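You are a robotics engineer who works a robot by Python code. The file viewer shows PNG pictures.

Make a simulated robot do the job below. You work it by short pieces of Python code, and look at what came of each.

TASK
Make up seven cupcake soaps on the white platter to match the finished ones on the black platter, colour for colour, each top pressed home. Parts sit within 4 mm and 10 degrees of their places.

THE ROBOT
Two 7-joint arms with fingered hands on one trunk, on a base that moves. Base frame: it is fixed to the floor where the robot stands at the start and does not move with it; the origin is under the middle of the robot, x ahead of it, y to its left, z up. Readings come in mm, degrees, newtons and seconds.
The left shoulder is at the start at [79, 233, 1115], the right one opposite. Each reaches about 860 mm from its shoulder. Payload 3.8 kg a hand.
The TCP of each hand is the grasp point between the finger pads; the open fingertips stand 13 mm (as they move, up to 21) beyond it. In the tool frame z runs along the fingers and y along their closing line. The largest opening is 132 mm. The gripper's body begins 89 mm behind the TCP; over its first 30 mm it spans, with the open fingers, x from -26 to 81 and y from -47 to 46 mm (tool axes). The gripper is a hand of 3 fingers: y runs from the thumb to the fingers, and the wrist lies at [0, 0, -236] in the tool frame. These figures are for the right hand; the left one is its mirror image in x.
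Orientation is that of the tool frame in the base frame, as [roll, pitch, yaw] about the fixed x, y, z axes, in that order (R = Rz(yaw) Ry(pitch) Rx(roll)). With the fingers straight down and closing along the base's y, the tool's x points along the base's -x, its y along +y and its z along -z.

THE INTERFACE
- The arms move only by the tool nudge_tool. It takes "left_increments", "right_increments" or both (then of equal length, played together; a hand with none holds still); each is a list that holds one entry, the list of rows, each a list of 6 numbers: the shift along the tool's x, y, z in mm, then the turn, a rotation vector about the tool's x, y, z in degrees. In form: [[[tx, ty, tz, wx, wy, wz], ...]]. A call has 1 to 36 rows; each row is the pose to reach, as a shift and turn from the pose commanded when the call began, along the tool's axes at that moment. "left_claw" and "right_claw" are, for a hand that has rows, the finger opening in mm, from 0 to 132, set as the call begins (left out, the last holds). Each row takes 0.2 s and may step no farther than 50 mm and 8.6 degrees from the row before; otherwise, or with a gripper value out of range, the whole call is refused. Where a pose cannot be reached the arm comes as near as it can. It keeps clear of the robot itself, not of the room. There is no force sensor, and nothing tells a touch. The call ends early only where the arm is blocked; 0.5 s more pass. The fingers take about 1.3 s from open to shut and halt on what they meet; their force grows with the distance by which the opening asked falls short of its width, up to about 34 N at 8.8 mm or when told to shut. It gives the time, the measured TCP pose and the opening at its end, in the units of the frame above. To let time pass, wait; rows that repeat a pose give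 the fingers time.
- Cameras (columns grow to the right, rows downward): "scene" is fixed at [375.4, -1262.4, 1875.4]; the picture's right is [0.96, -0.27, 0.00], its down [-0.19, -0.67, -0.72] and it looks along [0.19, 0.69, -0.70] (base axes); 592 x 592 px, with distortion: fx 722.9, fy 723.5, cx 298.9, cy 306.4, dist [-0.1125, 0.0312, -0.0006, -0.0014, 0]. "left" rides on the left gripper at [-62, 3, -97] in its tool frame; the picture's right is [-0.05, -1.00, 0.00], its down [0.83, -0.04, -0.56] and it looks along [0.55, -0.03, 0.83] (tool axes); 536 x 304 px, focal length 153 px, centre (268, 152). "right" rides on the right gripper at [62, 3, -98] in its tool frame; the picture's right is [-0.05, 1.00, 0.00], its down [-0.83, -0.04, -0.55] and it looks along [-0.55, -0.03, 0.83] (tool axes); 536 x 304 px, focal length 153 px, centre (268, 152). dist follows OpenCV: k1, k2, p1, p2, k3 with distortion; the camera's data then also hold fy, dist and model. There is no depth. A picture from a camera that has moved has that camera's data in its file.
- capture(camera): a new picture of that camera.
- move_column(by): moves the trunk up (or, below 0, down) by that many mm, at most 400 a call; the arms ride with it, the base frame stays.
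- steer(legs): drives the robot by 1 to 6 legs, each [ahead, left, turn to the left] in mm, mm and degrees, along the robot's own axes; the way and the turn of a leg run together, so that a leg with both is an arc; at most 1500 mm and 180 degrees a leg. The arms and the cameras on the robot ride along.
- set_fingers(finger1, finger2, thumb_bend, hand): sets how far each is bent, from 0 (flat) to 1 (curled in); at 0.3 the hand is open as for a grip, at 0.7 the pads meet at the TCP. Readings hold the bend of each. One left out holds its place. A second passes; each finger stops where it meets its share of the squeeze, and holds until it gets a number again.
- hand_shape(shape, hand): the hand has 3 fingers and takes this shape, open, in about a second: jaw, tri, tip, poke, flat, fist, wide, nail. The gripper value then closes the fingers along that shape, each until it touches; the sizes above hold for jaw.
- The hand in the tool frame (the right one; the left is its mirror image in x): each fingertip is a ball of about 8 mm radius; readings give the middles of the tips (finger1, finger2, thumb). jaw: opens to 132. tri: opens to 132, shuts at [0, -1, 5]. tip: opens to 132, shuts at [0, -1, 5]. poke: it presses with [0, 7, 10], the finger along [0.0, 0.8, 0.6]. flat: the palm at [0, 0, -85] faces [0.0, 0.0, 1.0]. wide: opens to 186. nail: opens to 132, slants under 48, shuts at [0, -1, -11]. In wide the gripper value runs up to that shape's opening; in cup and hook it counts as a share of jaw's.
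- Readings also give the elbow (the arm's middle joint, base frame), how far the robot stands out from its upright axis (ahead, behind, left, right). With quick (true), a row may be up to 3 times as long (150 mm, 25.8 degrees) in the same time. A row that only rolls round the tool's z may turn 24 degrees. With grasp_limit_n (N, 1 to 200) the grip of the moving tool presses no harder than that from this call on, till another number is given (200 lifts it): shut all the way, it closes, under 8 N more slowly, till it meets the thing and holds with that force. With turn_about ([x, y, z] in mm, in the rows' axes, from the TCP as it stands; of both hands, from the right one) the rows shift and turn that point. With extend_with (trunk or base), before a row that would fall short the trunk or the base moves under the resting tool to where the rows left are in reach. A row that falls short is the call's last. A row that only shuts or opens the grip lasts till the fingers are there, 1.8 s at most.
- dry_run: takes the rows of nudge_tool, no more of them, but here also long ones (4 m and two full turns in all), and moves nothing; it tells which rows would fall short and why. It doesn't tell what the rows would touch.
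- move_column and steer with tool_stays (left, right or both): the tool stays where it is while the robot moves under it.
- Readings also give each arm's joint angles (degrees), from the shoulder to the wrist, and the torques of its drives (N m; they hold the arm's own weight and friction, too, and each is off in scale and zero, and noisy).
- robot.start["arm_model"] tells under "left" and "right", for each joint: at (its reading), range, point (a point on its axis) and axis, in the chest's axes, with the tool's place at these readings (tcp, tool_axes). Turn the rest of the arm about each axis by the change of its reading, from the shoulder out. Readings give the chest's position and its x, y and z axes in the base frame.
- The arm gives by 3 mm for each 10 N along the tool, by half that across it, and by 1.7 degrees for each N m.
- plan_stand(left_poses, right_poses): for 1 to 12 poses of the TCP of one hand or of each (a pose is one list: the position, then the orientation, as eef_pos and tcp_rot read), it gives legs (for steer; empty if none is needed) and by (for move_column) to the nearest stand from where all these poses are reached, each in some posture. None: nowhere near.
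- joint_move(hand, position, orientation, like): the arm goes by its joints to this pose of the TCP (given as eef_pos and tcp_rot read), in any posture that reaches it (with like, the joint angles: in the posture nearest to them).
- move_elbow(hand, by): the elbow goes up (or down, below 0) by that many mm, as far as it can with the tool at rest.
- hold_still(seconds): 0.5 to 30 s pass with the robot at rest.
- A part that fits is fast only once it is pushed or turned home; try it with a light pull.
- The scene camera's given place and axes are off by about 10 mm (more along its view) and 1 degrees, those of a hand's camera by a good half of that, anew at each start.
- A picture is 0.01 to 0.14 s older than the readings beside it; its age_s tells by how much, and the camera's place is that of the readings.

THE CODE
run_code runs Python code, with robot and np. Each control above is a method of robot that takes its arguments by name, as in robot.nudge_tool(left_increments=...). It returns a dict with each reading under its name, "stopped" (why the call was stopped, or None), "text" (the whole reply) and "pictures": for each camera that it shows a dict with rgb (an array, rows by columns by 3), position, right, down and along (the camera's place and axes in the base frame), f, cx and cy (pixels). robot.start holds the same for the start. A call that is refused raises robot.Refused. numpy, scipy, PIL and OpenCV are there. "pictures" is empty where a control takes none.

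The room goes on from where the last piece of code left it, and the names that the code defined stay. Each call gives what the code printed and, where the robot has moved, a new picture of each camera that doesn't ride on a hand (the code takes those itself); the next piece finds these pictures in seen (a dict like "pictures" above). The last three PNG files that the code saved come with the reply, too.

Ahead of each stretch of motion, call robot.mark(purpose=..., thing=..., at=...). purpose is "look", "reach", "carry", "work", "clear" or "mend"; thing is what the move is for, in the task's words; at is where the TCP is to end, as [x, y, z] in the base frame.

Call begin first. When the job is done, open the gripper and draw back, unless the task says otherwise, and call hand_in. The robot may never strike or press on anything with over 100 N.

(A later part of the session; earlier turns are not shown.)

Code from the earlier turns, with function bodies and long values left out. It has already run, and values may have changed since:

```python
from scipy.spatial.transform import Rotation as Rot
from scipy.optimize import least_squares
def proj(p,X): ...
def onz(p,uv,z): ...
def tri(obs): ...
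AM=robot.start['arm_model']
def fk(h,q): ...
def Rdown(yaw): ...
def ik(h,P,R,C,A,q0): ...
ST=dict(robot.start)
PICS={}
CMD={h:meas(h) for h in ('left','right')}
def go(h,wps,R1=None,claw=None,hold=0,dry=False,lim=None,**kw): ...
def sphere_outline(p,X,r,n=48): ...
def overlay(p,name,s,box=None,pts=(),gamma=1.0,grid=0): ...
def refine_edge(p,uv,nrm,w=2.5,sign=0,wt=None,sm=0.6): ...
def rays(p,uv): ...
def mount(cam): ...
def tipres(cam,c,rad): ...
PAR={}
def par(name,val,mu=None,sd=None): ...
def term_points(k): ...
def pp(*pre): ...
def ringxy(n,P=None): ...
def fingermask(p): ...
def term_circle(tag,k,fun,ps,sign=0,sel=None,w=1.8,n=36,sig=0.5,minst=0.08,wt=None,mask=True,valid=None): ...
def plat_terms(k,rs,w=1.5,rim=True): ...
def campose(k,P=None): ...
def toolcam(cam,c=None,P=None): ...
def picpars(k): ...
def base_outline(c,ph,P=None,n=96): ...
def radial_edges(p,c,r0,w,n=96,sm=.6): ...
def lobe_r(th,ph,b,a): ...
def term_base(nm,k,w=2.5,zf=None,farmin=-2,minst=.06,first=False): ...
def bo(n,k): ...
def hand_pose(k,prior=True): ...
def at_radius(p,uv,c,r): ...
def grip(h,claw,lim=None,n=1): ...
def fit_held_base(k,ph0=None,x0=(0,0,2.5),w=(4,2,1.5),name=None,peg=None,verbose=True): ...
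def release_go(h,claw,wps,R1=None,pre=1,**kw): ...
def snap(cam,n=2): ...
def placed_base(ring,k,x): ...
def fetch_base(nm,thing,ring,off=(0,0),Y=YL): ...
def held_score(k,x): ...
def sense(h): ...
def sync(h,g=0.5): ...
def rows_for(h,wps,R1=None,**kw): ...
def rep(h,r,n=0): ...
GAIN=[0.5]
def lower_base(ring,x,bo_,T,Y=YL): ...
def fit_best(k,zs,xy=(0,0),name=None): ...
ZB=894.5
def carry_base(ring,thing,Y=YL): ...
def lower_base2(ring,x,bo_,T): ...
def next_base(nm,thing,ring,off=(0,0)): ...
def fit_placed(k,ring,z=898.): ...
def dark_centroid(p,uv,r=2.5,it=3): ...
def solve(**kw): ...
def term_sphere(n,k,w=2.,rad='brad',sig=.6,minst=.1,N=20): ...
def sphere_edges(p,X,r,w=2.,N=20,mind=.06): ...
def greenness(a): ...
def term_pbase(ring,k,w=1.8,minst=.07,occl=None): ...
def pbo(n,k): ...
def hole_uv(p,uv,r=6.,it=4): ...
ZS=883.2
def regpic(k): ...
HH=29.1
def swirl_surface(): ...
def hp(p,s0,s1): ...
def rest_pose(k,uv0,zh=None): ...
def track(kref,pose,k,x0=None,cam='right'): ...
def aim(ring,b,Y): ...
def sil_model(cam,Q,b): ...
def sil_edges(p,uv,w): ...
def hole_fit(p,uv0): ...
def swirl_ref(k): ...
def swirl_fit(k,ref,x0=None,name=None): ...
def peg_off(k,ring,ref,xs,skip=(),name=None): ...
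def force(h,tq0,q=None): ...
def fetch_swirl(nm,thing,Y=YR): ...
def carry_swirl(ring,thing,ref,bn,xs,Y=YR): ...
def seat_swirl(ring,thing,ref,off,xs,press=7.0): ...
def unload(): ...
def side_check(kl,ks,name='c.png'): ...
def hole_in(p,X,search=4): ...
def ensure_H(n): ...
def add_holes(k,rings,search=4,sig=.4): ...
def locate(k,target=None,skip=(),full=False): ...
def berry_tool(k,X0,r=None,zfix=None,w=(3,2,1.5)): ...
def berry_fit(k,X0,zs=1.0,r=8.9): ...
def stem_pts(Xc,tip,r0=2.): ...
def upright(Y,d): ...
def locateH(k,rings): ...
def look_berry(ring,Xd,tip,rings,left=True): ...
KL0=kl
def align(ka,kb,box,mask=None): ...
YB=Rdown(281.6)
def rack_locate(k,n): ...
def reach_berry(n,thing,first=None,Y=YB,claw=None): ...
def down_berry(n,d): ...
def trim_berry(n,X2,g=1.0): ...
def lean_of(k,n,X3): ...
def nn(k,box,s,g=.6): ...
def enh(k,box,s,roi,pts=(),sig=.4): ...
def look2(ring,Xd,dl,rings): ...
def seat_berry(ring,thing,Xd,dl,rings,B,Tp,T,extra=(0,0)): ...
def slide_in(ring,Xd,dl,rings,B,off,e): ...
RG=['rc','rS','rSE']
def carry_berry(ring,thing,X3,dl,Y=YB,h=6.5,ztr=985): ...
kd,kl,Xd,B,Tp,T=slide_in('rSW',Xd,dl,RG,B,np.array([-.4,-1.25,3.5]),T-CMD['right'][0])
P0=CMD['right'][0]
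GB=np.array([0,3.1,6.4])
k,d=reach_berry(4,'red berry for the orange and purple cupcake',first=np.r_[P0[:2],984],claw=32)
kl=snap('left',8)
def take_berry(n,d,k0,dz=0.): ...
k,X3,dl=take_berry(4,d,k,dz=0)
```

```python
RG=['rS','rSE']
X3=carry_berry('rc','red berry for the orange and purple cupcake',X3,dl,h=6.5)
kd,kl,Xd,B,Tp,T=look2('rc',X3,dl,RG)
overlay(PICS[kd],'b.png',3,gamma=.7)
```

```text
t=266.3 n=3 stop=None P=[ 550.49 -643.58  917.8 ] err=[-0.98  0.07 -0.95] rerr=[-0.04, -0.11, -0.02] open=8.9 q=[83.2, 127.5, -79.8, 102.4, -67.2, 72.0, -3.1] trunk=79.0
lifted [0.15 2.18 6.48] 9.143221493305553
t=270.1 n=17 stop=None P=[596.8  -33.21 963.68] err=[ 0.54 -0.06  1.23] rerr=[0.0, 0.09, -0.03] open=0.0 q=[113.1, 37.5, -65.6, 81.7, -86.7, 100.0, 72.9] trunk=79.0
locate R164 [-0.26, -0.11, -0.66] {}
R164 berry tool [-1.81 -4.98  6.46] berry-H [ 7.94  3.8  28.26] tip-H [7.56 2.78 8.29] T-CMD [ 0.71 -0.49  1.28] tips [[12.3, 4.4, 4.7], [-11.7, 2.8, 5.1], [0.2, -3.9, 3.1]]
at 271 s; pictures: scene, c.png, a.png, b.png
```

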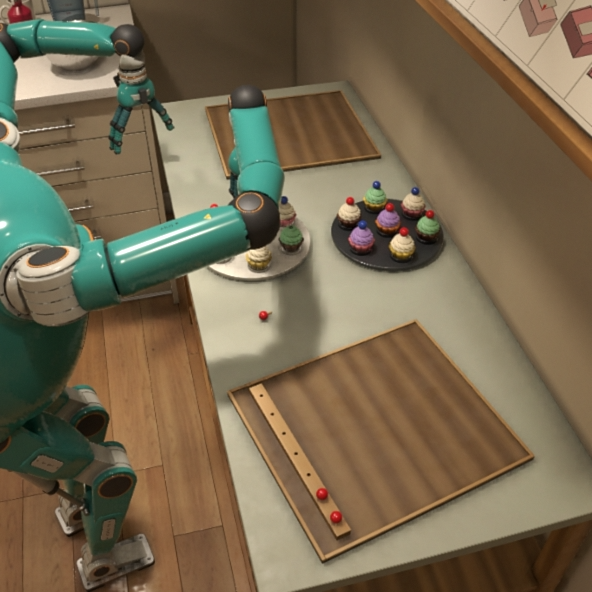

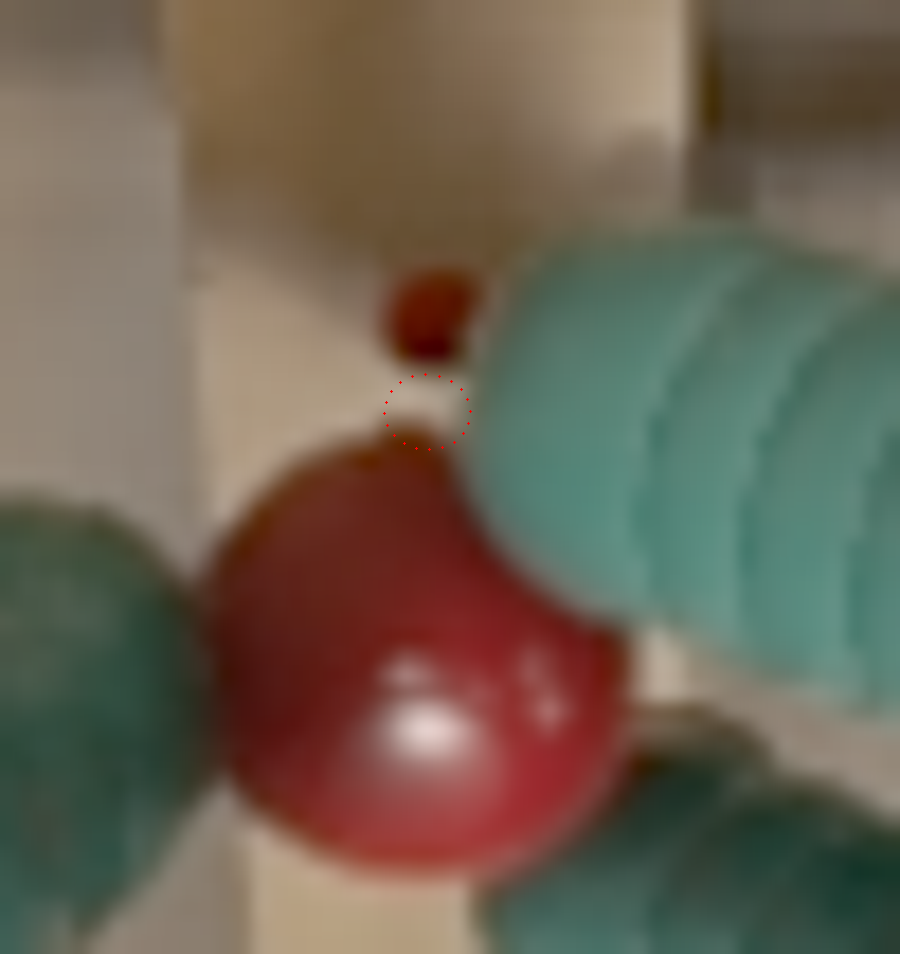

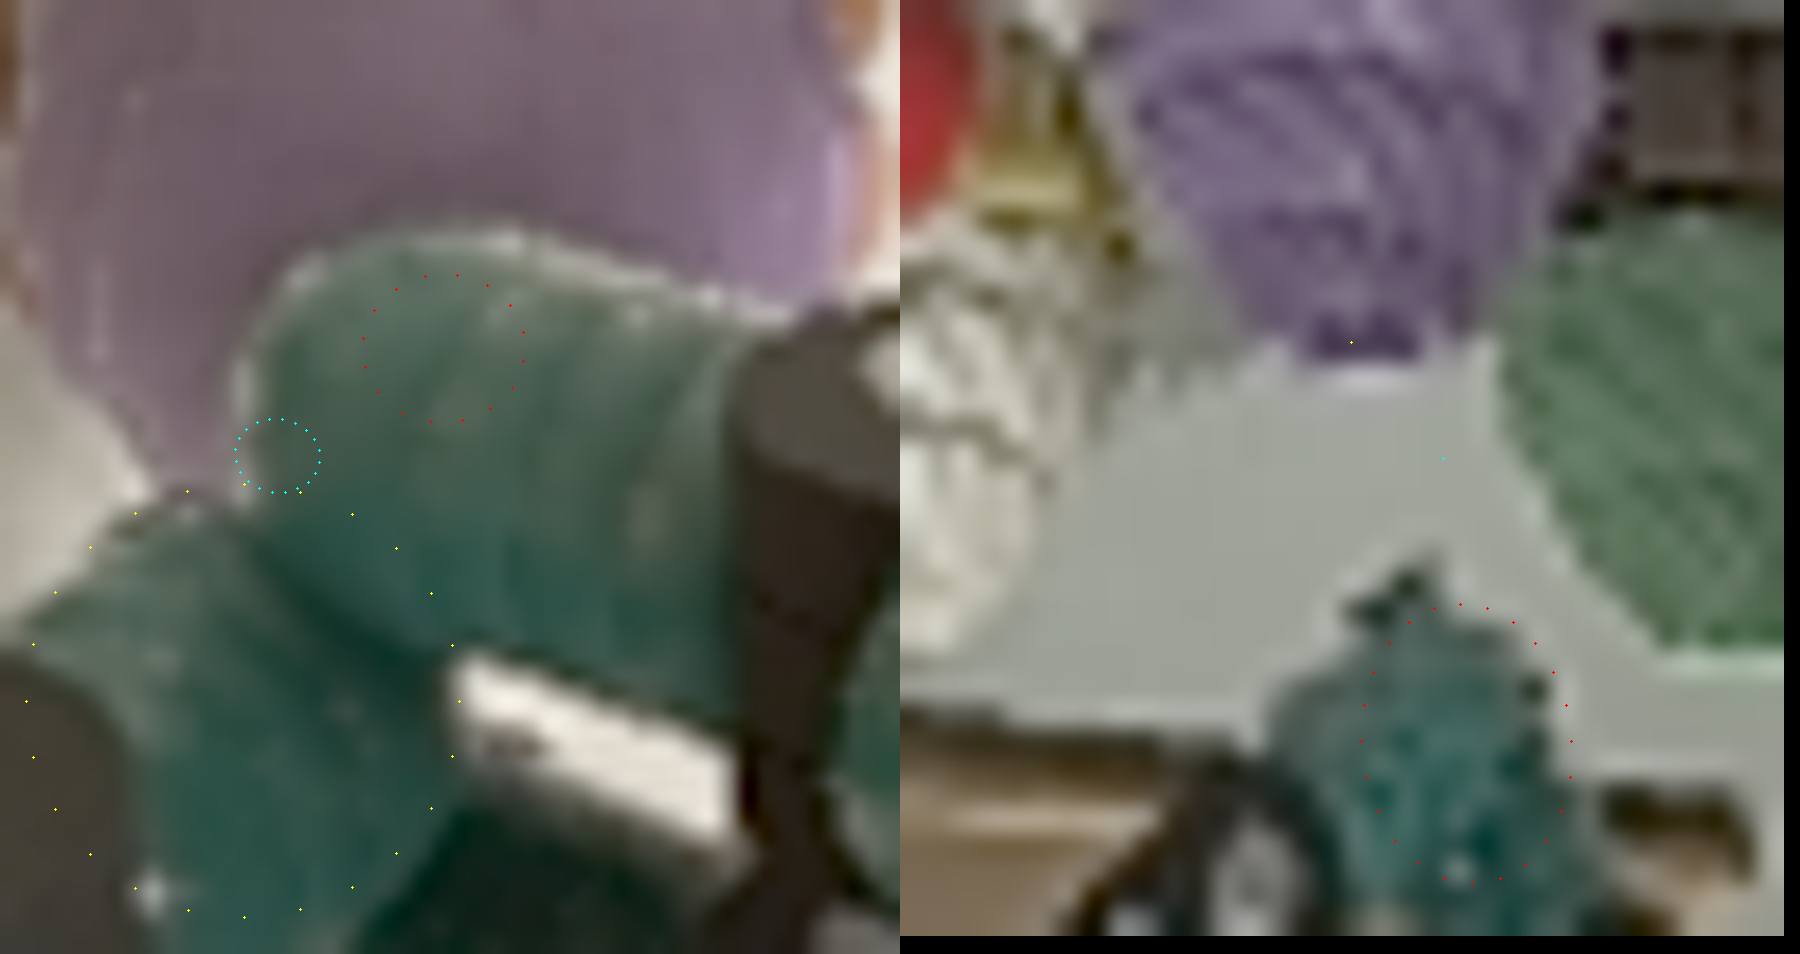

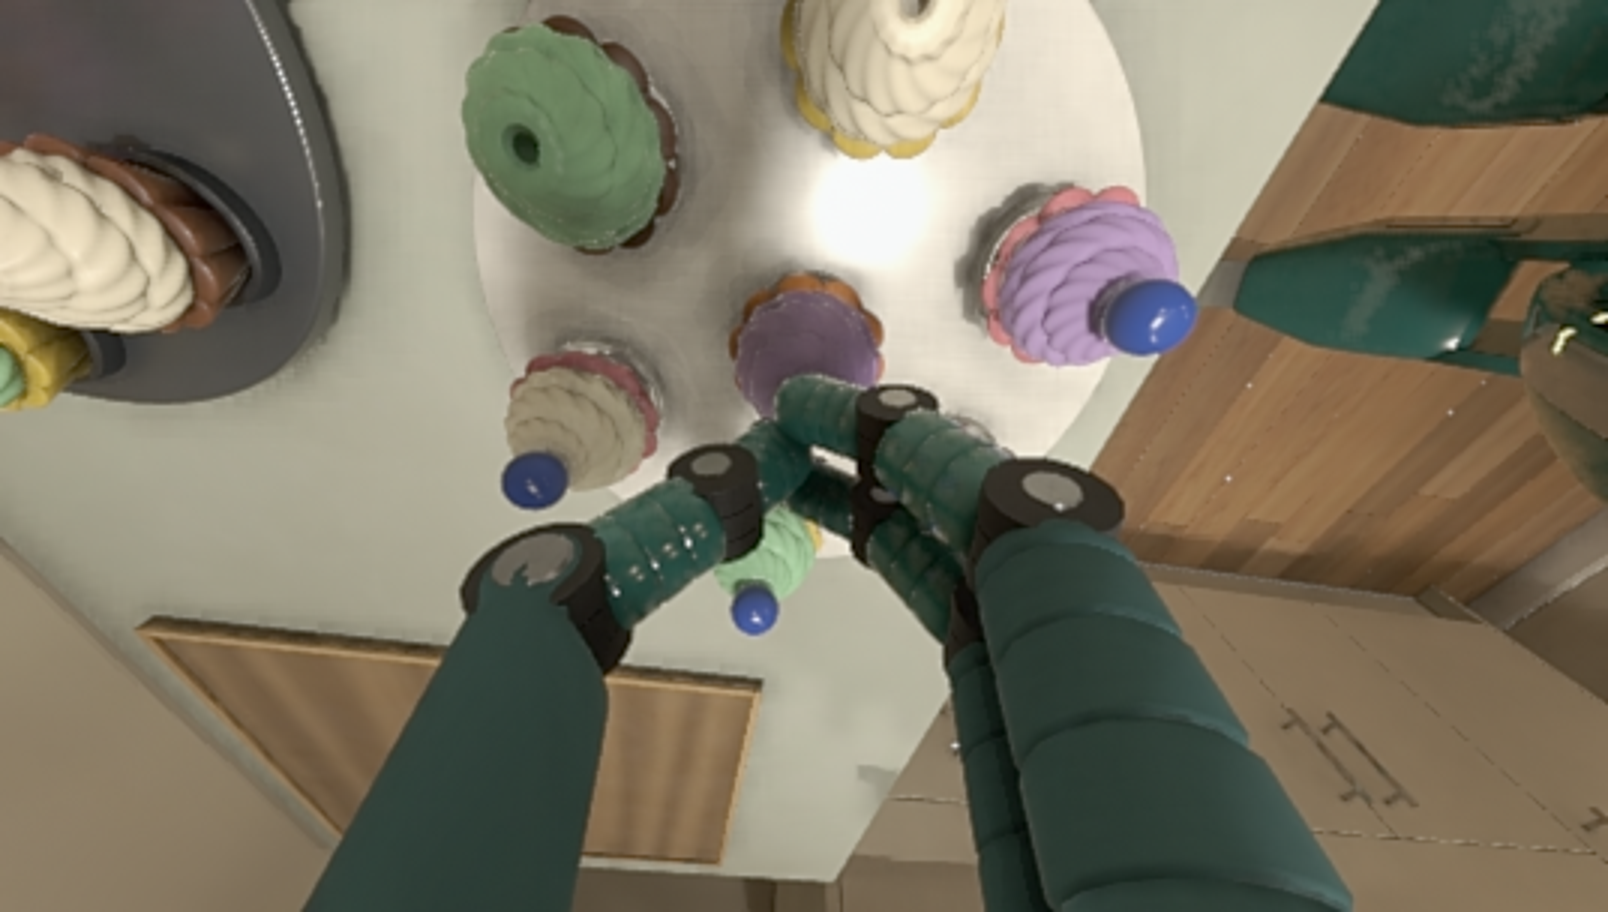

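```python
ks=snap('scene',24); kl=snap('left',16)
print([n for n in PAR if not n.startswith(('d_','bias','pt_'))])
for n in ['ztab','plz','plr','plat','brad','zk','zbtop']:
    if n in PAR: print(n,PAR[n])
overlay(PICS[ks],'a.png',30,(248,302,282,330),gamma=.8)
overlay(PICS[kl],'b.png',8,(200,190,370,304),gamma=.65)
```

```text
['cal_scene', 'cal_left', 'cal_right', 'tiprad', 'zring', 'zberry', 'zk', 'zrim', 'plat', 'plz', 'plr', 'int_left', 'int_right', 'bshape', 'bh', 'zpeg', 'B_brown1', 'B_brown2', 'B_pink1', 'B_orange', 'B_yellow1', 'B_yellow2', 'B_pink2', 'zbtop', 'B_rSE', 'brad', 'zhole', 'B_rc', 'B_rN', 'B_rNE', 'B_rS', 'B_rSW', 'B_rNW', 'zH']
plz [873.15 881.85]
plr [124.63  18.23  21.71]
plat [593.77 -34.77  88.05  85.39]
brad [8.72]
zk [939.04]
zbtop [899.37]
at 271 s; pictures: a.png, b.png
```

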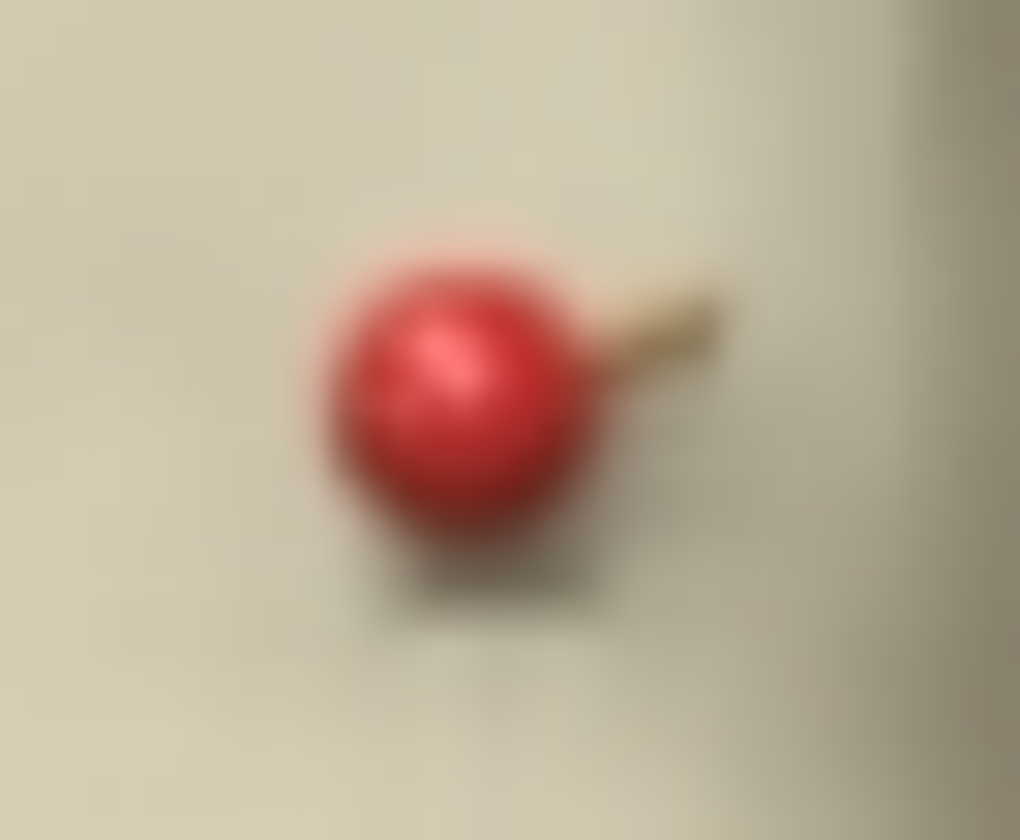

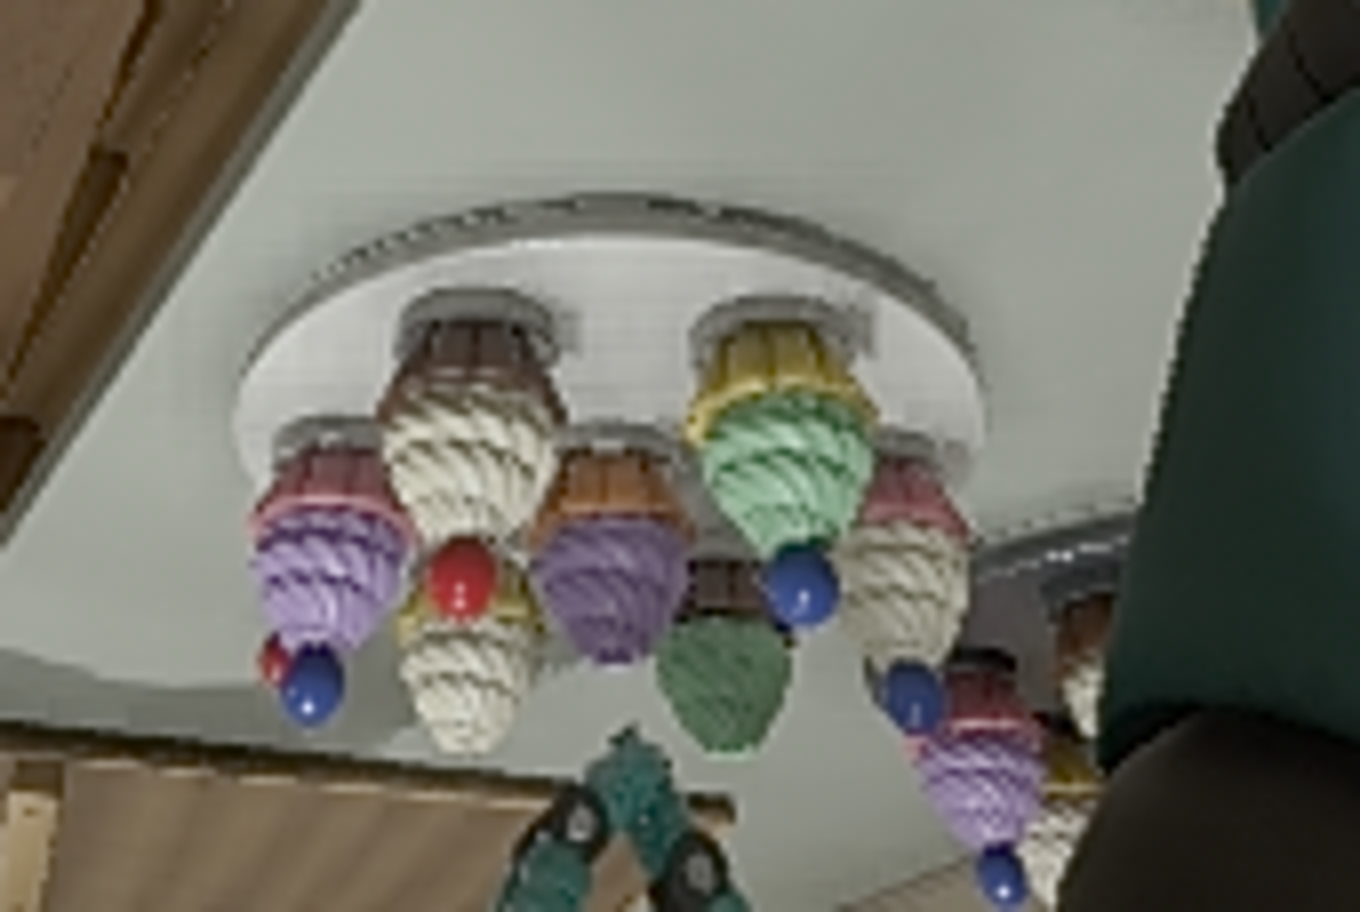

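```python
S_=campose(ks); PAR['d_'+kl]=PAR['d_'+KL0].copy(); PICS[kl].update({n:PICS[KL0][n] for n in('position','right','down','along')}); L_=campose(kl); L_['cy']+=.4
print(tri([(S_,[262.9,314.9]),(L_,[234.0,272.0])]))
for z in (869,872,875):
    Bf=onz(S_,[262.9,314.9],z); print(z,Bf)
    for dz in (-7,-3.5,0,4):
        t=onz(S_,[271.3,312.3],z+dz); v=t-Bf; print('   ',dz,v,np.linalg.norm(v).round(1),np.degrees(np.arctan2(v[1],v[0])).round(1))
print('check with rack berries',[ (proj(S_,PAR['pt_b%d'%m])[0]).round(1) for m in (5,6)], PAR['zrim'],PAR['zhole'],PAR['bh'],ZS,ZB,PAR['zring'])
print(ST['right_joint angles'],AM['right']['range'],ST['chest position'])
```

```text
(array([ 561.29, -265.24,  870.25]), array([1.13, 1.13]))
869 [ 562.66 -263.43  869.  ]
    -7 [19.09  9.66 -7.  ] 22.5 26.8
    -3.5 [18.35  6.19 -3.5 ] 19.7 18.6
    0 [17.61  2.72  0.  ] 17.8 8.8
    4 [16.76 -1.24  4.  ] 17.3 -4.2
872 [ 562.08 -266.4   872.  ]
    -7 [19.04  9.65 -7.  ] 22.5 26.9
    -3.5 [18.3   6.18 -3.5 ] 19.6 18.7
    0 [17.55  2.71  0.  ] 17.8 8.8
    4 [16.71 -1.25  4.  ] 17.2 -4.3
875 [ 561.49 -269.36  875.  ]
    -7 [18.99  9.64 -7.  ] 22.4 26.9
    -3.5 [18.24  6.17 -3.5 ] 19.6 18.7
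    0 [17.5  2.7  0. ] 17.7 8.8
    4 [16.65 -1.26  4.  ] 17.2 -4.3
check with rack berries [array([321.6, 493.4]), array([335.6, 516.6])] [867.8] [897.5] [24.] 883.2 894.5 [877.84]
[113.1, 37.5, -65.6, 81.7, -86.7, 100.0, 72.9] [[-66.0, 170.0], [-23.0, 147.0], [-147.0, 147.0], [2.0, 144.0], [-164.0, 164.0], [-115.0, 115.0], [-172.0, 172.0]] [115.3, -147.3, 1105.8]
at 271 s; pictures: none, as the robot has not moved
```

```python
Bf=np.array([562.3,-265.,870.3])
def dtool(phi,e): phi,e=np.radians([phi,e]); return np.array([np.cos(e)*np.cos(phi),np.cos(e)*np.sin(phi),np.sin(e)])
def Rplace(d,psi):
    d=d/np.linalg.norm(d); a=np.array([0,0,1.])-d*d[2]; a/=np.linalg.norm(a); Mt=np.array([d,a,np.cross(d,a)]).T
    D=np.array([0,0,-1.]); A=np.array([np.cos(np.radians(psi)),np.sin(np.radians(psi)),0]); return np.array([D,A,np.cross(D,A)]).T@Mt.T
def rows_abs(h,poses):
    P0,R0=CMD[h]; return [list(map(float,np.r_[R0.T@(np.array(p)-P0),Rot.from_matrix(R0.T@R).as_rotvec(degrees=True)])) for p,R in poses]
def slerp(Ra,Rb,t): return Ra@Rot.from_rotvec(Rot.from_matrix(Ra.T@Rb).as_rotvec()*t).as_matrix()
Cc=np.array(ST['chest position']); Ac=np.array(ST['chest axes']).T; q0=np.array(ST['right_joint angles'])
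GT=np.array([0,3.,4.])
for phi in (202.5,337.5):
  Yp=Rdown(15+phi); Pp=Bf-Yp@GT
  qp=q0
  for t in np.linspace(0,1,6)[1:]: qp,err=ik('right',CMD['right'][0]+(Pp-CMD['right'][0])*t,slerp(CMD['right'][1],Yp,t),Cc,Ac,qp)
  print('phi',phi,'pick',qp.round(0),round(err,1))
  for ring in ('rS',):
    for psi in (0,30,60,90,120):
      Rp=Rplace(dtool(phi,5),psi); Pq=PAR['pt_H_'+ring]+[0,0,12]-Rp@GT; q=qp; worst=0
      for t in np.linspace(0,1,9)[1:]:
          q,err=ik('right',Pp+(Pq-Pp)*t+[0,0,60*np.sin(np.pi*t)],slerp(Yp,Rp,t),Cc,Ac,q); worst=max(worst,err)
      pts=[Ac@p+Cc for p in fk('right',q)[2]]
      print('  ',ring,psi,'turn',round(np.degrees(Rot.from_matrix(Yp.T@Rp).magnitude())),q.round(0),round(worst,1),'elbow',pts[3].round(0),'wrist',pts[5].round(0))
```

```text
phi 202.5 pick [ 91.  78. -64. 121. -88.  87. 132.] 0.0
   rS 0 turn 169 [ 143.    9. -136.  129. -129.  108.   64.] 0.0 elbow [ 446. -162. 1241.] wrist [ 347. -119.  961.]
   rS 30 turn 169 [ 11. -20.  -9. 141.   6. -49.  41.] 28.2 elbow [ 130. -273.  798.] wrist [ 379. -239.  960.]
   rS 60 turn 147 [ 43.  75. -43. 135. -27. -22. 159.] 0.0 elbow [ 398. -617. 1002.] wrist [ 464. -328.  961.]
   rS 90 turn 127 [ 51.  75. -42. 112. -12.  29. 148.] 0.0 elbow [ 420. -605. 1017.] wrist [ 584. -362.  961.]
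   rS 120 turn 108 [ 70.  63. -53.  82. -17.  72. 150.] 0.0 elbow [ 484. -527. 1013.] wrist [ 704. -331.  961.]
phi 337.5 pick [ 90.  77. -62. 121. -89.  88.  -2.] 0.0
   rS 0 turn 169 [ 143.   10. -136.  130. -130.  108.  -71.] 0.0 elbow [ 447. -163. 1241.] wrist [ 347. -125.  961.]
   rS 30 turn 169 [  11.  -20.   -2.  141. -161.   49.   77.] 19.8 elbow [ 130. -276.  797.] wrist [ 388. -262.  948.]
   rS 60 turn 147 [ 43.  75. -43. 134. -29. -21.  26.] 0.0 elbow [ 399. -618. 1006.] wrist [ 469. -331.  961.]
   rS 90 turn 127 [ 50.  73. -40. 111. -16.  30.  16.] 0.0 elbow [ 419. -603. 1009.] wrist [ 589. -362.  961.]
   rS 120 turn 108 [ 70.  61. -50.  80. -20.  73.  17.] 0.0 elbow [ 484. -521. 1005.] wrist [ 709. -328.  961.]
at 271 s; pictures: none, as the robot has not moved
```

```python
Yp=Rdown(215.); Pp=Bf-Yp@GT; P0=CMD['right'][0]
wps=[[590,-75,972],[Pp[0]+4,Pp[1]+30,958],np.r_[Pp[:2],903]]
go('right',wps,Yp,blend=30,dry=True)
robot.mark(purpose='mend',thing='red berry that fell on the table',at=list(Pp)); GAIN[0]=.4
go('right',wps,Yp,blend=30,claw=32)
k=snap('right',12); kF1=k; p=campose(k); c=proj(p,Bf)[0]
overlay(p,'a.png',16,(c[0]-30,c[1]-25,c[0]+30,c[1]+35),[proj(p,sphere_outline(p,Bf,9,24))],gamma=.7)
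overlay(p,'b.png',3,gamma=.7); print(c)
```

```text
11 every row is in reach
right fingertips at the last pose, as now bent (base frame): [[552.0, -271.0, 898.0], [573.0, -258.0, 897.0], [567.0, -271.0, 899.0]]
t=273.1 n=11 stop=None P=[ 562.95 -269.86  903.38] err=[-1.07 -2.4   0.38] rerr=[-0.05, -0.42, -0.07] open=31.3 q=[95.3, 79.6, -63.8, 121.4, -84.5, 89.1, 134.6] trunk=79.0
[270.41 134.11]
at 273 s; pictures: scene, a.png, b.png
```

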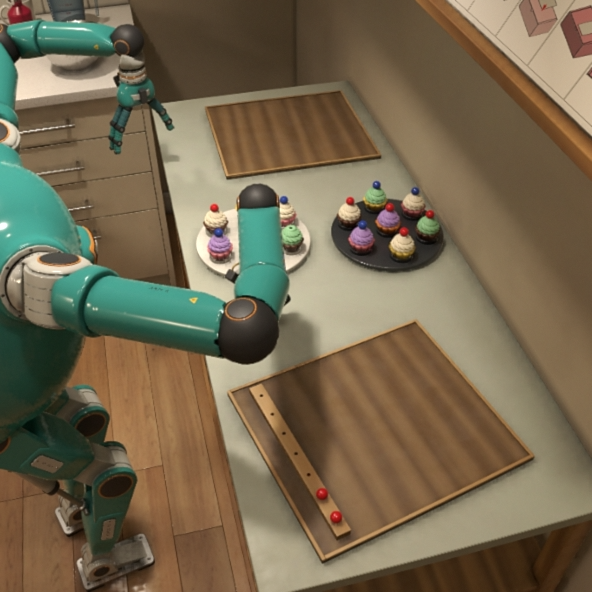

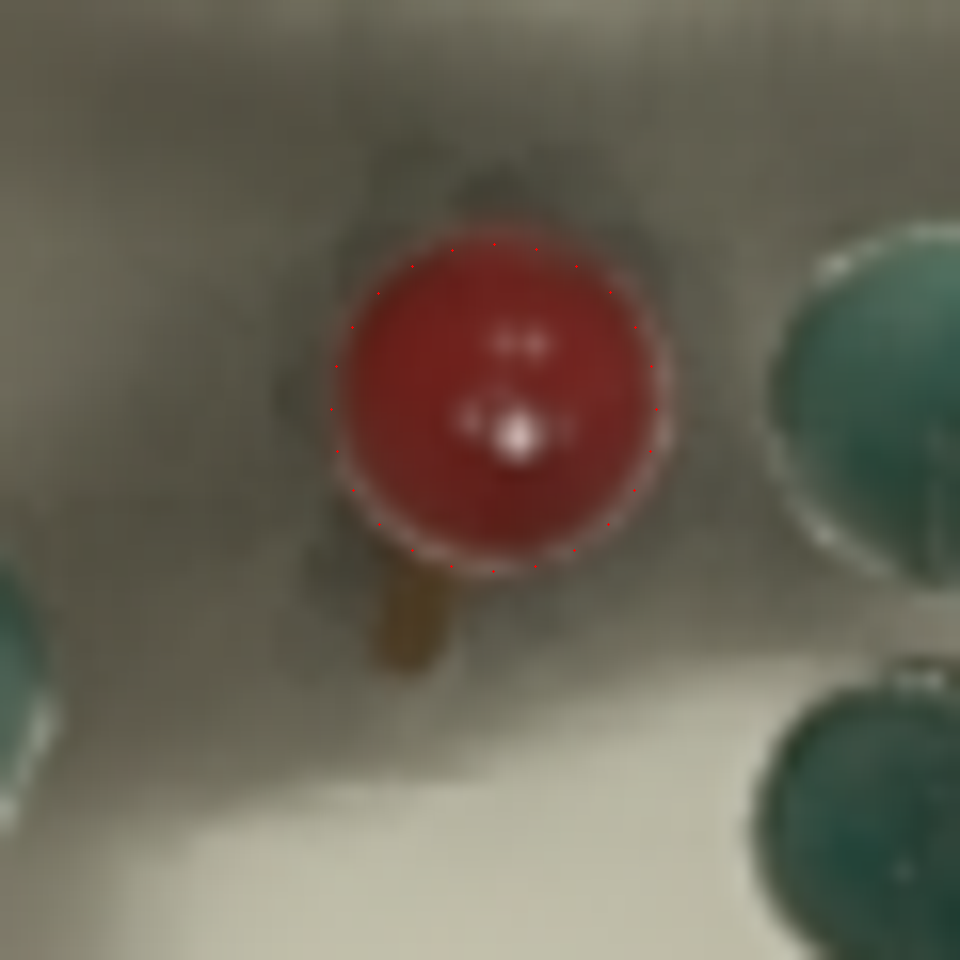

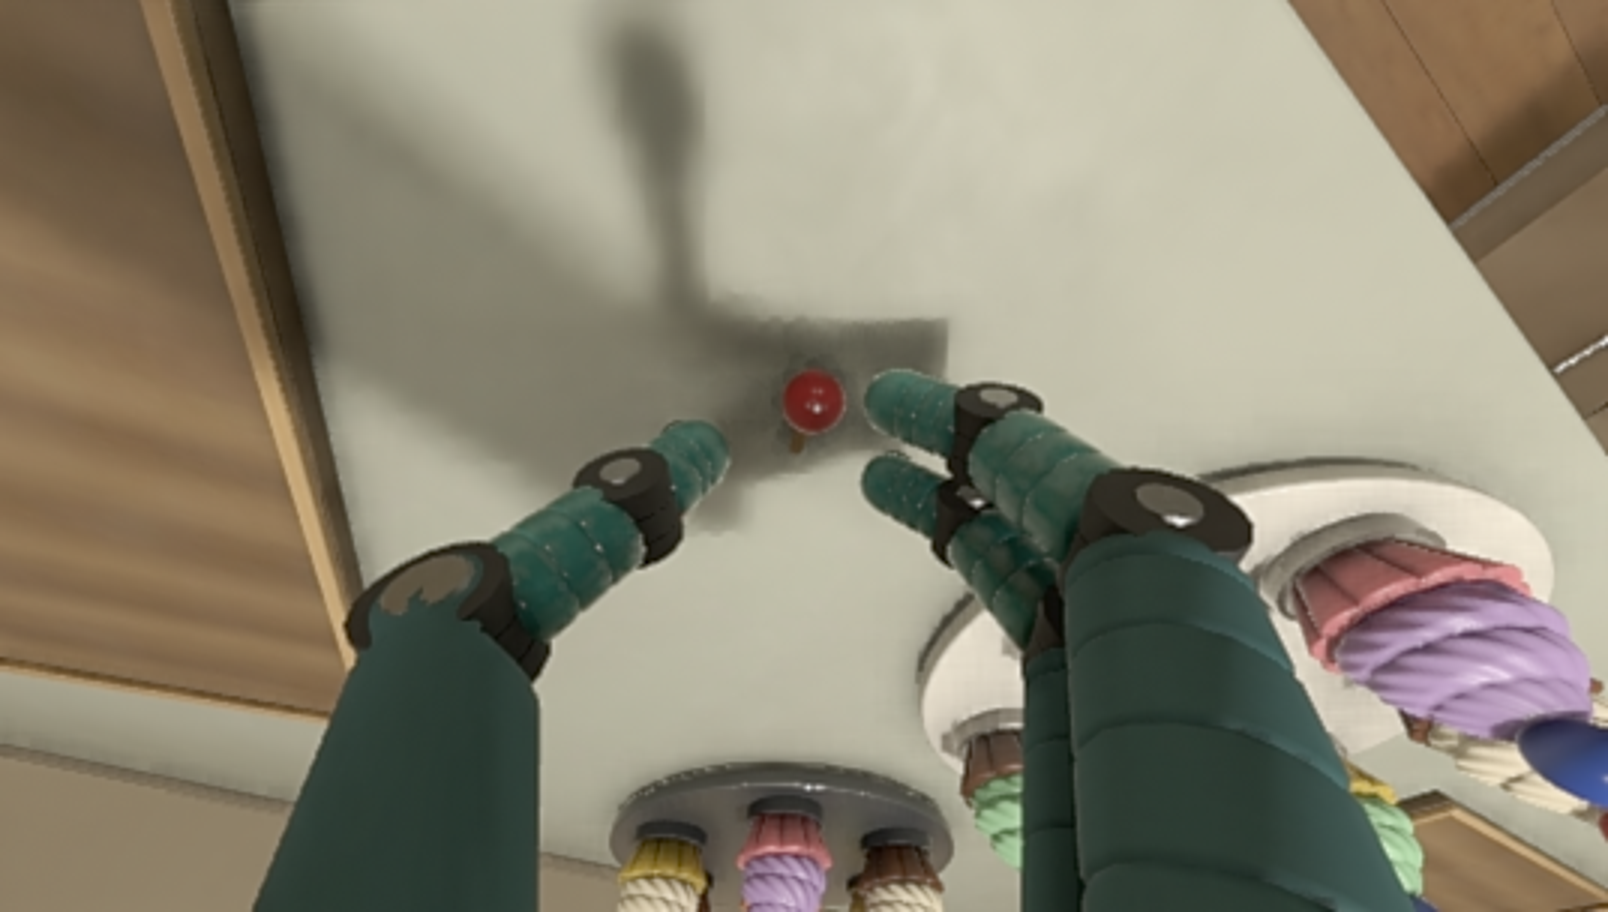

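```python
T,R=hand_pose(kF1,False); X0=R.T@(Bf-T); X,r,e,pt=berry_fit(kF1,X0,zs=3); print(X0,X,r)
p=campose(kF1); uvB=proj(pt,X)[0]; print(uvB)
Bq,res=tri([(S_,[262.9,314.9]),(p,uvB)]); print('tri',Bq,res, tri([(S_,[262.9,314.9]),(p,uvB),(L_,[234.0,272.0])]))
def fres(v):
    return np.r_[(proj(p,Bq+v)[0]-proj(p,Bq)[0]-(np.array([264.8,149.6])-uvB))/.5,(proj(S_,Bq+v)[0]-proj(S_,Bq)[0]-np.array([8.4,-2.6]))/.4]
s=least_squares(fres,[18,3,0]); v=s.x; print('stem',v,np.linalg.norm(v),s.fun,'az',np.degrees(np.arctan2(v[1],v[0])),'el',np.degrees(np.arcsin(v[2]/np.linalg.norm(v))),'tool',R.T@v)
# scene check on rack berries
for m in (5,6):
    uv,e=sphere_edges(S_,PAR['pt_b%d'%m],8.9,2,24); print(m,np.mean(e,0)-proj(S_,PAR['pt_b%d'%m])[0],len(e))
uv,e=sphere_edges(S_,Bq,8.9,2,24); print(np.mean(e,0),len(e))
print('shift',PAR['zrim'],PAR['zhole']-HH,PAR['plz'],HH)
```

```text
[-2.06  4.52 33.07] [-1.73  4.76 34.1 ] 8.737231231983726
[270.64 133.24]
tri [ 561.94 -265.13  870.37] [0.48 0.48] (array([ 561.35, -265.28,  870.28]), array([1.08, 0.11, 1.19]))
stem [18.46  5.27 -2.1 ] 19.310577793535554 [ 0.03 -0.39  0.4  -0.51] az 15.924917642801871 el -6.245138426865976 tool [-18.14  -6.25   2.24]
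5 [-0.02  0.04] 24
6 [ 0. -0.] 24
[262.83 314.96] 24
shift [867.8] [868.4] [873.15 881.85] 29.1
at 273 s; pictures: none, as the robot has not moved
```

```python
Bf=Bq.copy(); GT=np.array([0,2.8,4.5]); d=Bf-R@GT-T; e=T-CMD['right'][0]; print(d,e)
GAIN[0]=0; P0=CMD['right'][0]; dd=d+np.r_[.4*e[:2],.3]
go('right',[P0+[dd[0],dd[1],dd[2]*.5],P0+dd],nmin=4,blend=5)
k=snap('right',8); kF2=k; T,R=hand_pose(k,False); X0=R.T@(Bf-T); X,r,e,pt=berry_fit(k,X0,zs=1.); print('T',T,'pred',X0,'fit',X,r,PICS[k]['tips'])
overlay(pt,'a.png',8,(210,100,330,200),[proj(pt,sphere_outline(pt,X,8.9,24)),e,proj(pt,PICS[k]['tips']),proj(pt,X+R.T@v)],gamma=.7)
```

```text
[  0.56   2.45 -28.5 ] [-0.64 -1.44  0.23]
t=274.2 n=4 stop=None P=[ 563.56 -266.28  875.69] err=[-0.34  0.27  0.73] rerr=[0.08, 0.0, 0.06] open=32.1 q=[92.4, 78.1, -65.2, 121.4, -88.2, 86.6, 135.2] trunk=79.0
T [ 563.56 -266.28  875.69] pred [0.7 1.9 5.3] fit [0.37 1.76 5.36] 8.824953033929432 [[ 11.9  24.7   4.2]
 [-11.4  23.    4.5]
 [ -0.1 -25.    3.5]]
at 274 s; pictures: scene, a.png
```

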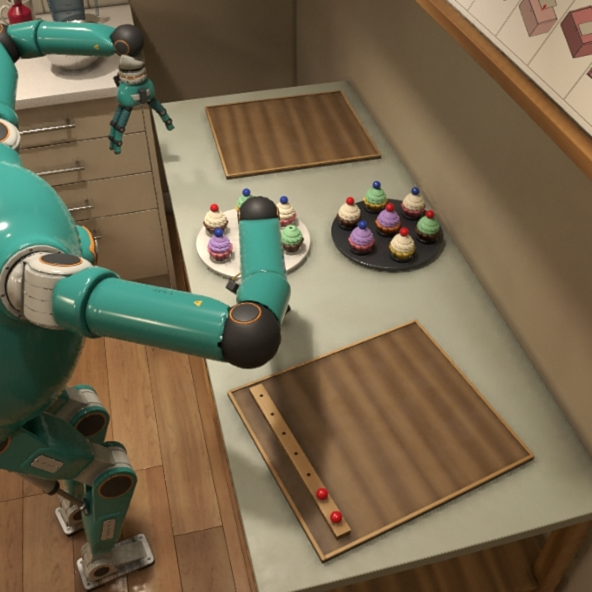

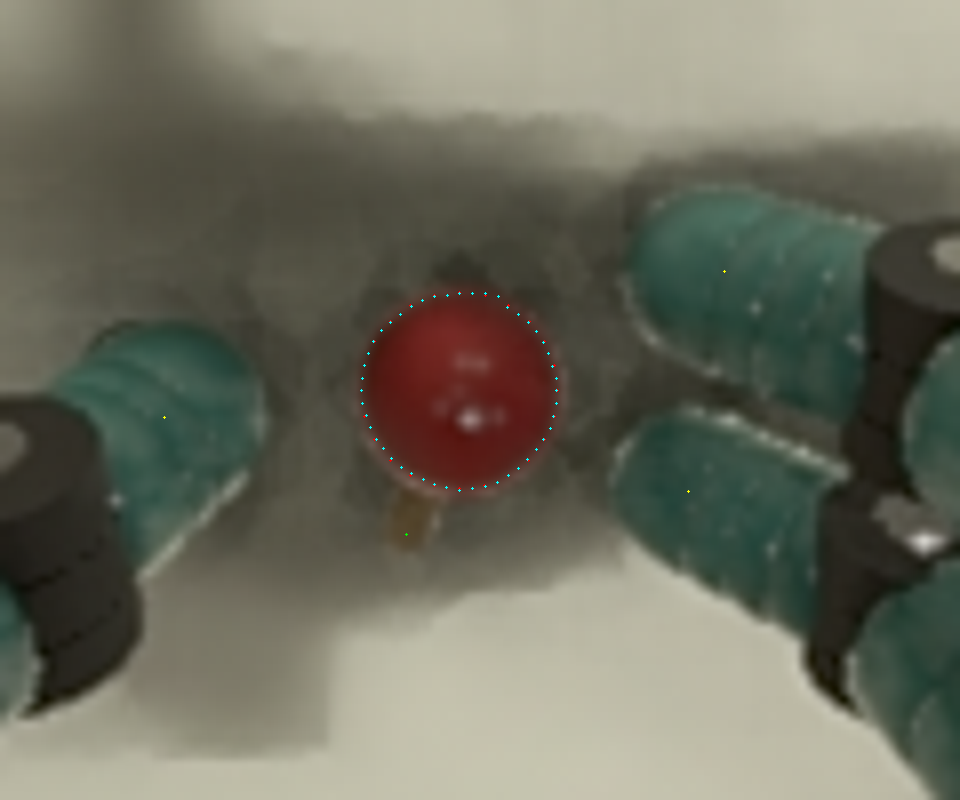

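```python
go('right',[CMD['right'][0]+R@np.array([.3,-.8,1.2])],nmin=1)
k=snap('right',4); T,R=hand_pose(k,False); X0=R.T@(Bf-T); X,r,e,pt=berry_fit(k,X0,zs=1.); print('T',T,'pred',X0,'fit',X,r)
grip('right',0,7)
k=snap('right',12); kF3=k; T,R=hand_pose(k,False); X3,r,e,pt=berry_fit(k,[0,3,(R.T@(Bf-T))[2]],zs=.3); print('T',T,'fit',X3,r)
overlay(pt,'a.png',16,(240,115,300,180),[proj(pt,sphere_outline(pt,X3,8.9,24)),e,proj(pt,PICS[k]['tips']),proj(pt,X3+R.T@v)],gamma=.6)
```

```text
t=274.9 n=1 stop=None P=[ 563.84 -266.07  875.1 ] err=[-0.28  1.31  1.34] rerr=[0.15, 0.07, 0.0] open=32.8 q=[92.3, 78.2, -65.2, 121.2, -88.1, 86.4, 134.9] trunk=79.0
T [ 563.84 -266.07  875.1 ] pred [1.05 1.87 4.72] fit [0.52 2.31 4.82] 8.76720493226301
t=275.6 n=0 stop=None P=[ 565.15 -267.49  874.79] err=[ 1.04 -0.11  1.03] rerr=[-0.2, -0.13, -0.06] open=20.9 q=[92.4, 78.1, -65.2, 121.3, -88.3, 86.6, 135.1] trunk=79.0
[[12.4, 18.9, 4.9], [-12.0, 17.5, 4.4], [0.3, -18.9, 4.1]] [0.63, 0.64, 0.64]
T [ 565.15 -267.49  874.79] fit [0.73 2.91 4.39] 8.677007044811441
at 276 s; pictures: scene, a.png
```

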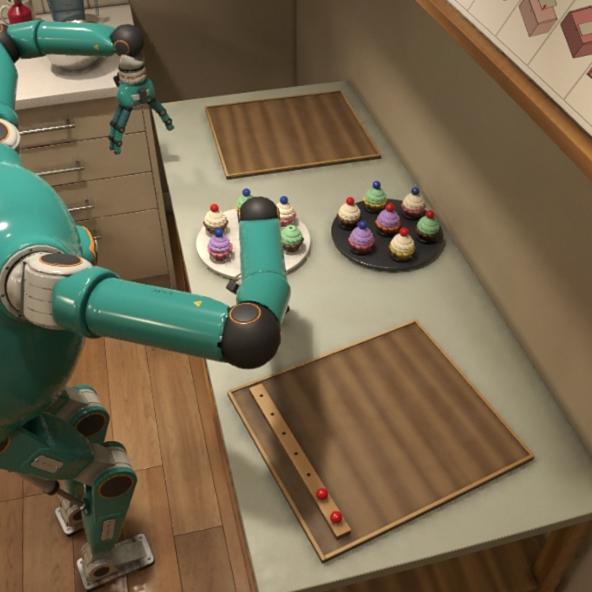

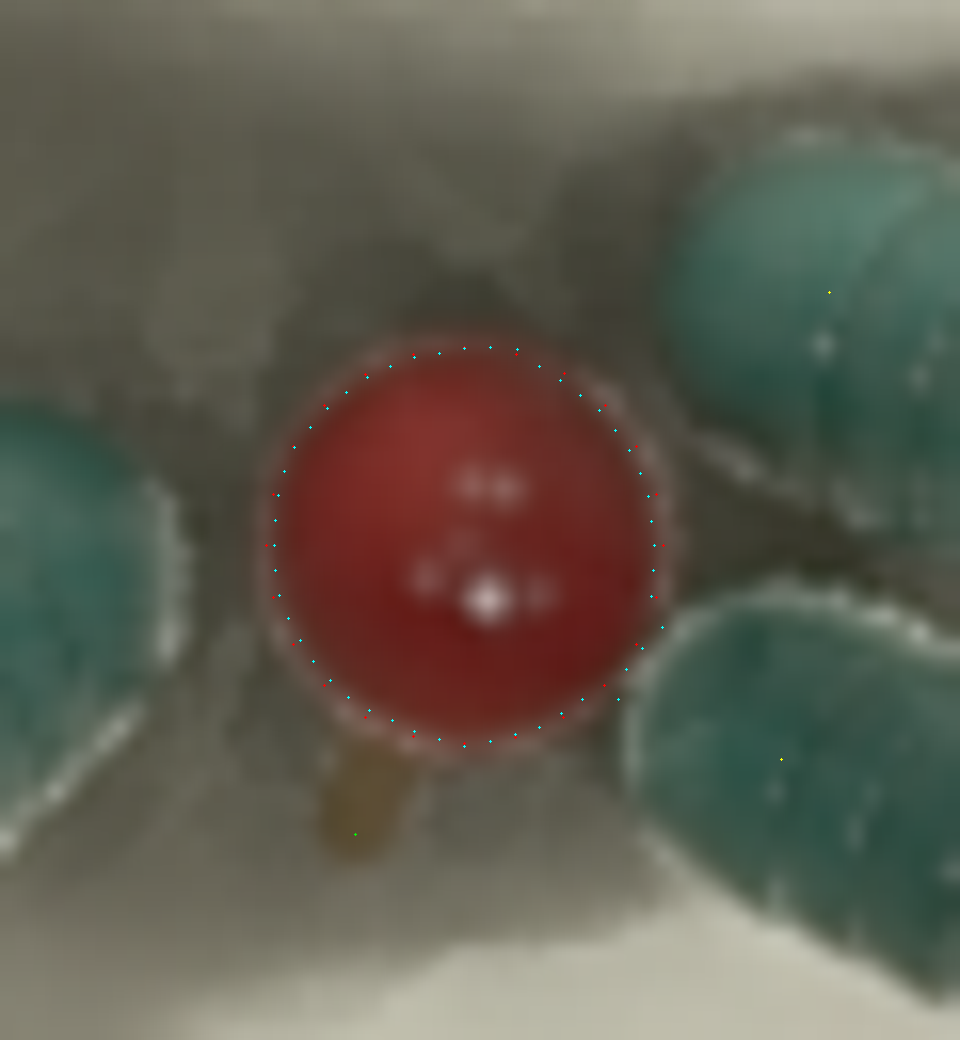

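```python
import time
time.sleep(1.0)
r=robot.capture(camera='right'); print(r['time_s'],r['right_opening'],r['right_fingertips'],r['right_eef_pos'],r['right_joint torques'])
k=snap('right',6); T,R=hand_pose(k,False); X3,r,e,pt=berry_fit(k,[0,3,(R.T@(Bf-T))[2]],zs=.3); print('T',T,'fit',X3,r,CMD['right'][0])
overlay(pt,'a.png',16,(240,115,300,180),[proj(pt,PICS[k]['tips']),proj(pt,X3+R.T@v)],gamma=.6)
```

```text
Traceback (most recent call last):
  File "code117", line 3, in <module>
    r=robot.capture(camera='right'); print(r['time_s'],r['right_opening'],r['right_fingertips'],r['right_eef_pos'],r['right_joint torques'])
                                           ~^^^^^^^^^^
KeyError: 'time_s'
at 276 s; pictures: none, as the robot has not moved
```

```python
print(r.keys(), r['text'][:300])
k=snap('right',6); T,R=hand_pose(k,False); X3,r,e,pt=berry_fit(k,[0,3,(R.T@(Bf-T))[2]],zs=.3); print('T',T,'fit',X3,r,CMD['right'][0])
overlay(pt,'a.png',16,(240,115,300,180),[proj(pt,PICS[k]['tips']),proj(pt,X3+R.T@v)],gamma=.6)
```

```text
dict_keys(['stopped', 'text', 'taken', 'pictures']) taken
T [ 565.15 -267.49  874.79] fit [0.74 2.92 4.39] 8.673933399758441 [ 564.12 -267.38  873.76]
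at 276 s; pictures: a.png
```

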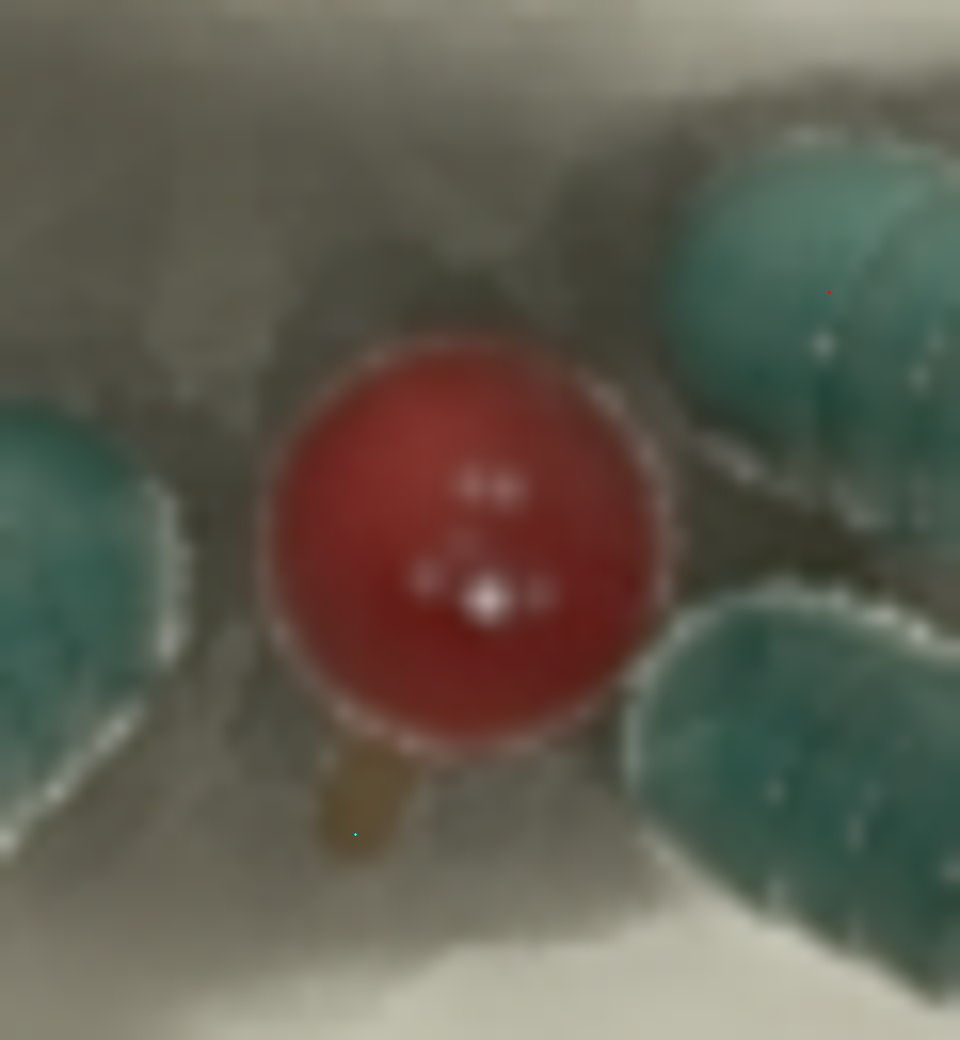

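```python
go('right',[CMD['right'][0]+[0,0,1.1]],nmin=1,hold=4,claw=0,lim=7)
print(ST['right_fingertips'])
k=snap('right',12); kF3=k; T,R=hand_pose(k,False); X3,r,e,pt=berry_fit(k,[0,3,(R.T@(Bf-T))[2]],zs=.3); print('T',T,'fit',X3,r)
overlay(pt,'a.png',16,(240,115,300,180),[proj(pt,sphere_outline(pt,X3,8.9,24)),proj(pt,PICS[k]['tips']),proj(pt,X3+R.T@v)],gamma=.6)
```

```text
t=276.7 n=5 stop=None P=[ 565.59 -266.39  874.39] err=[ 1.47  0.99 -0.47] rerr=[-0.3, -0.02, -0.01] open=8.9 q=[92.4, 78.0, -65.2, 121.0, -88.2, 86.7, 134.9] trunk=79.0
[[11.8, 14.3, 4.5], [-11.2, 10.5, 3.9], [0.1, -12.0, 3.7]]
T [ 565.59 -266.39  874.39] fit [2.44 2.88 4.  ] 8.74008818032921
at 277 s; pictures: scene, a.png
```

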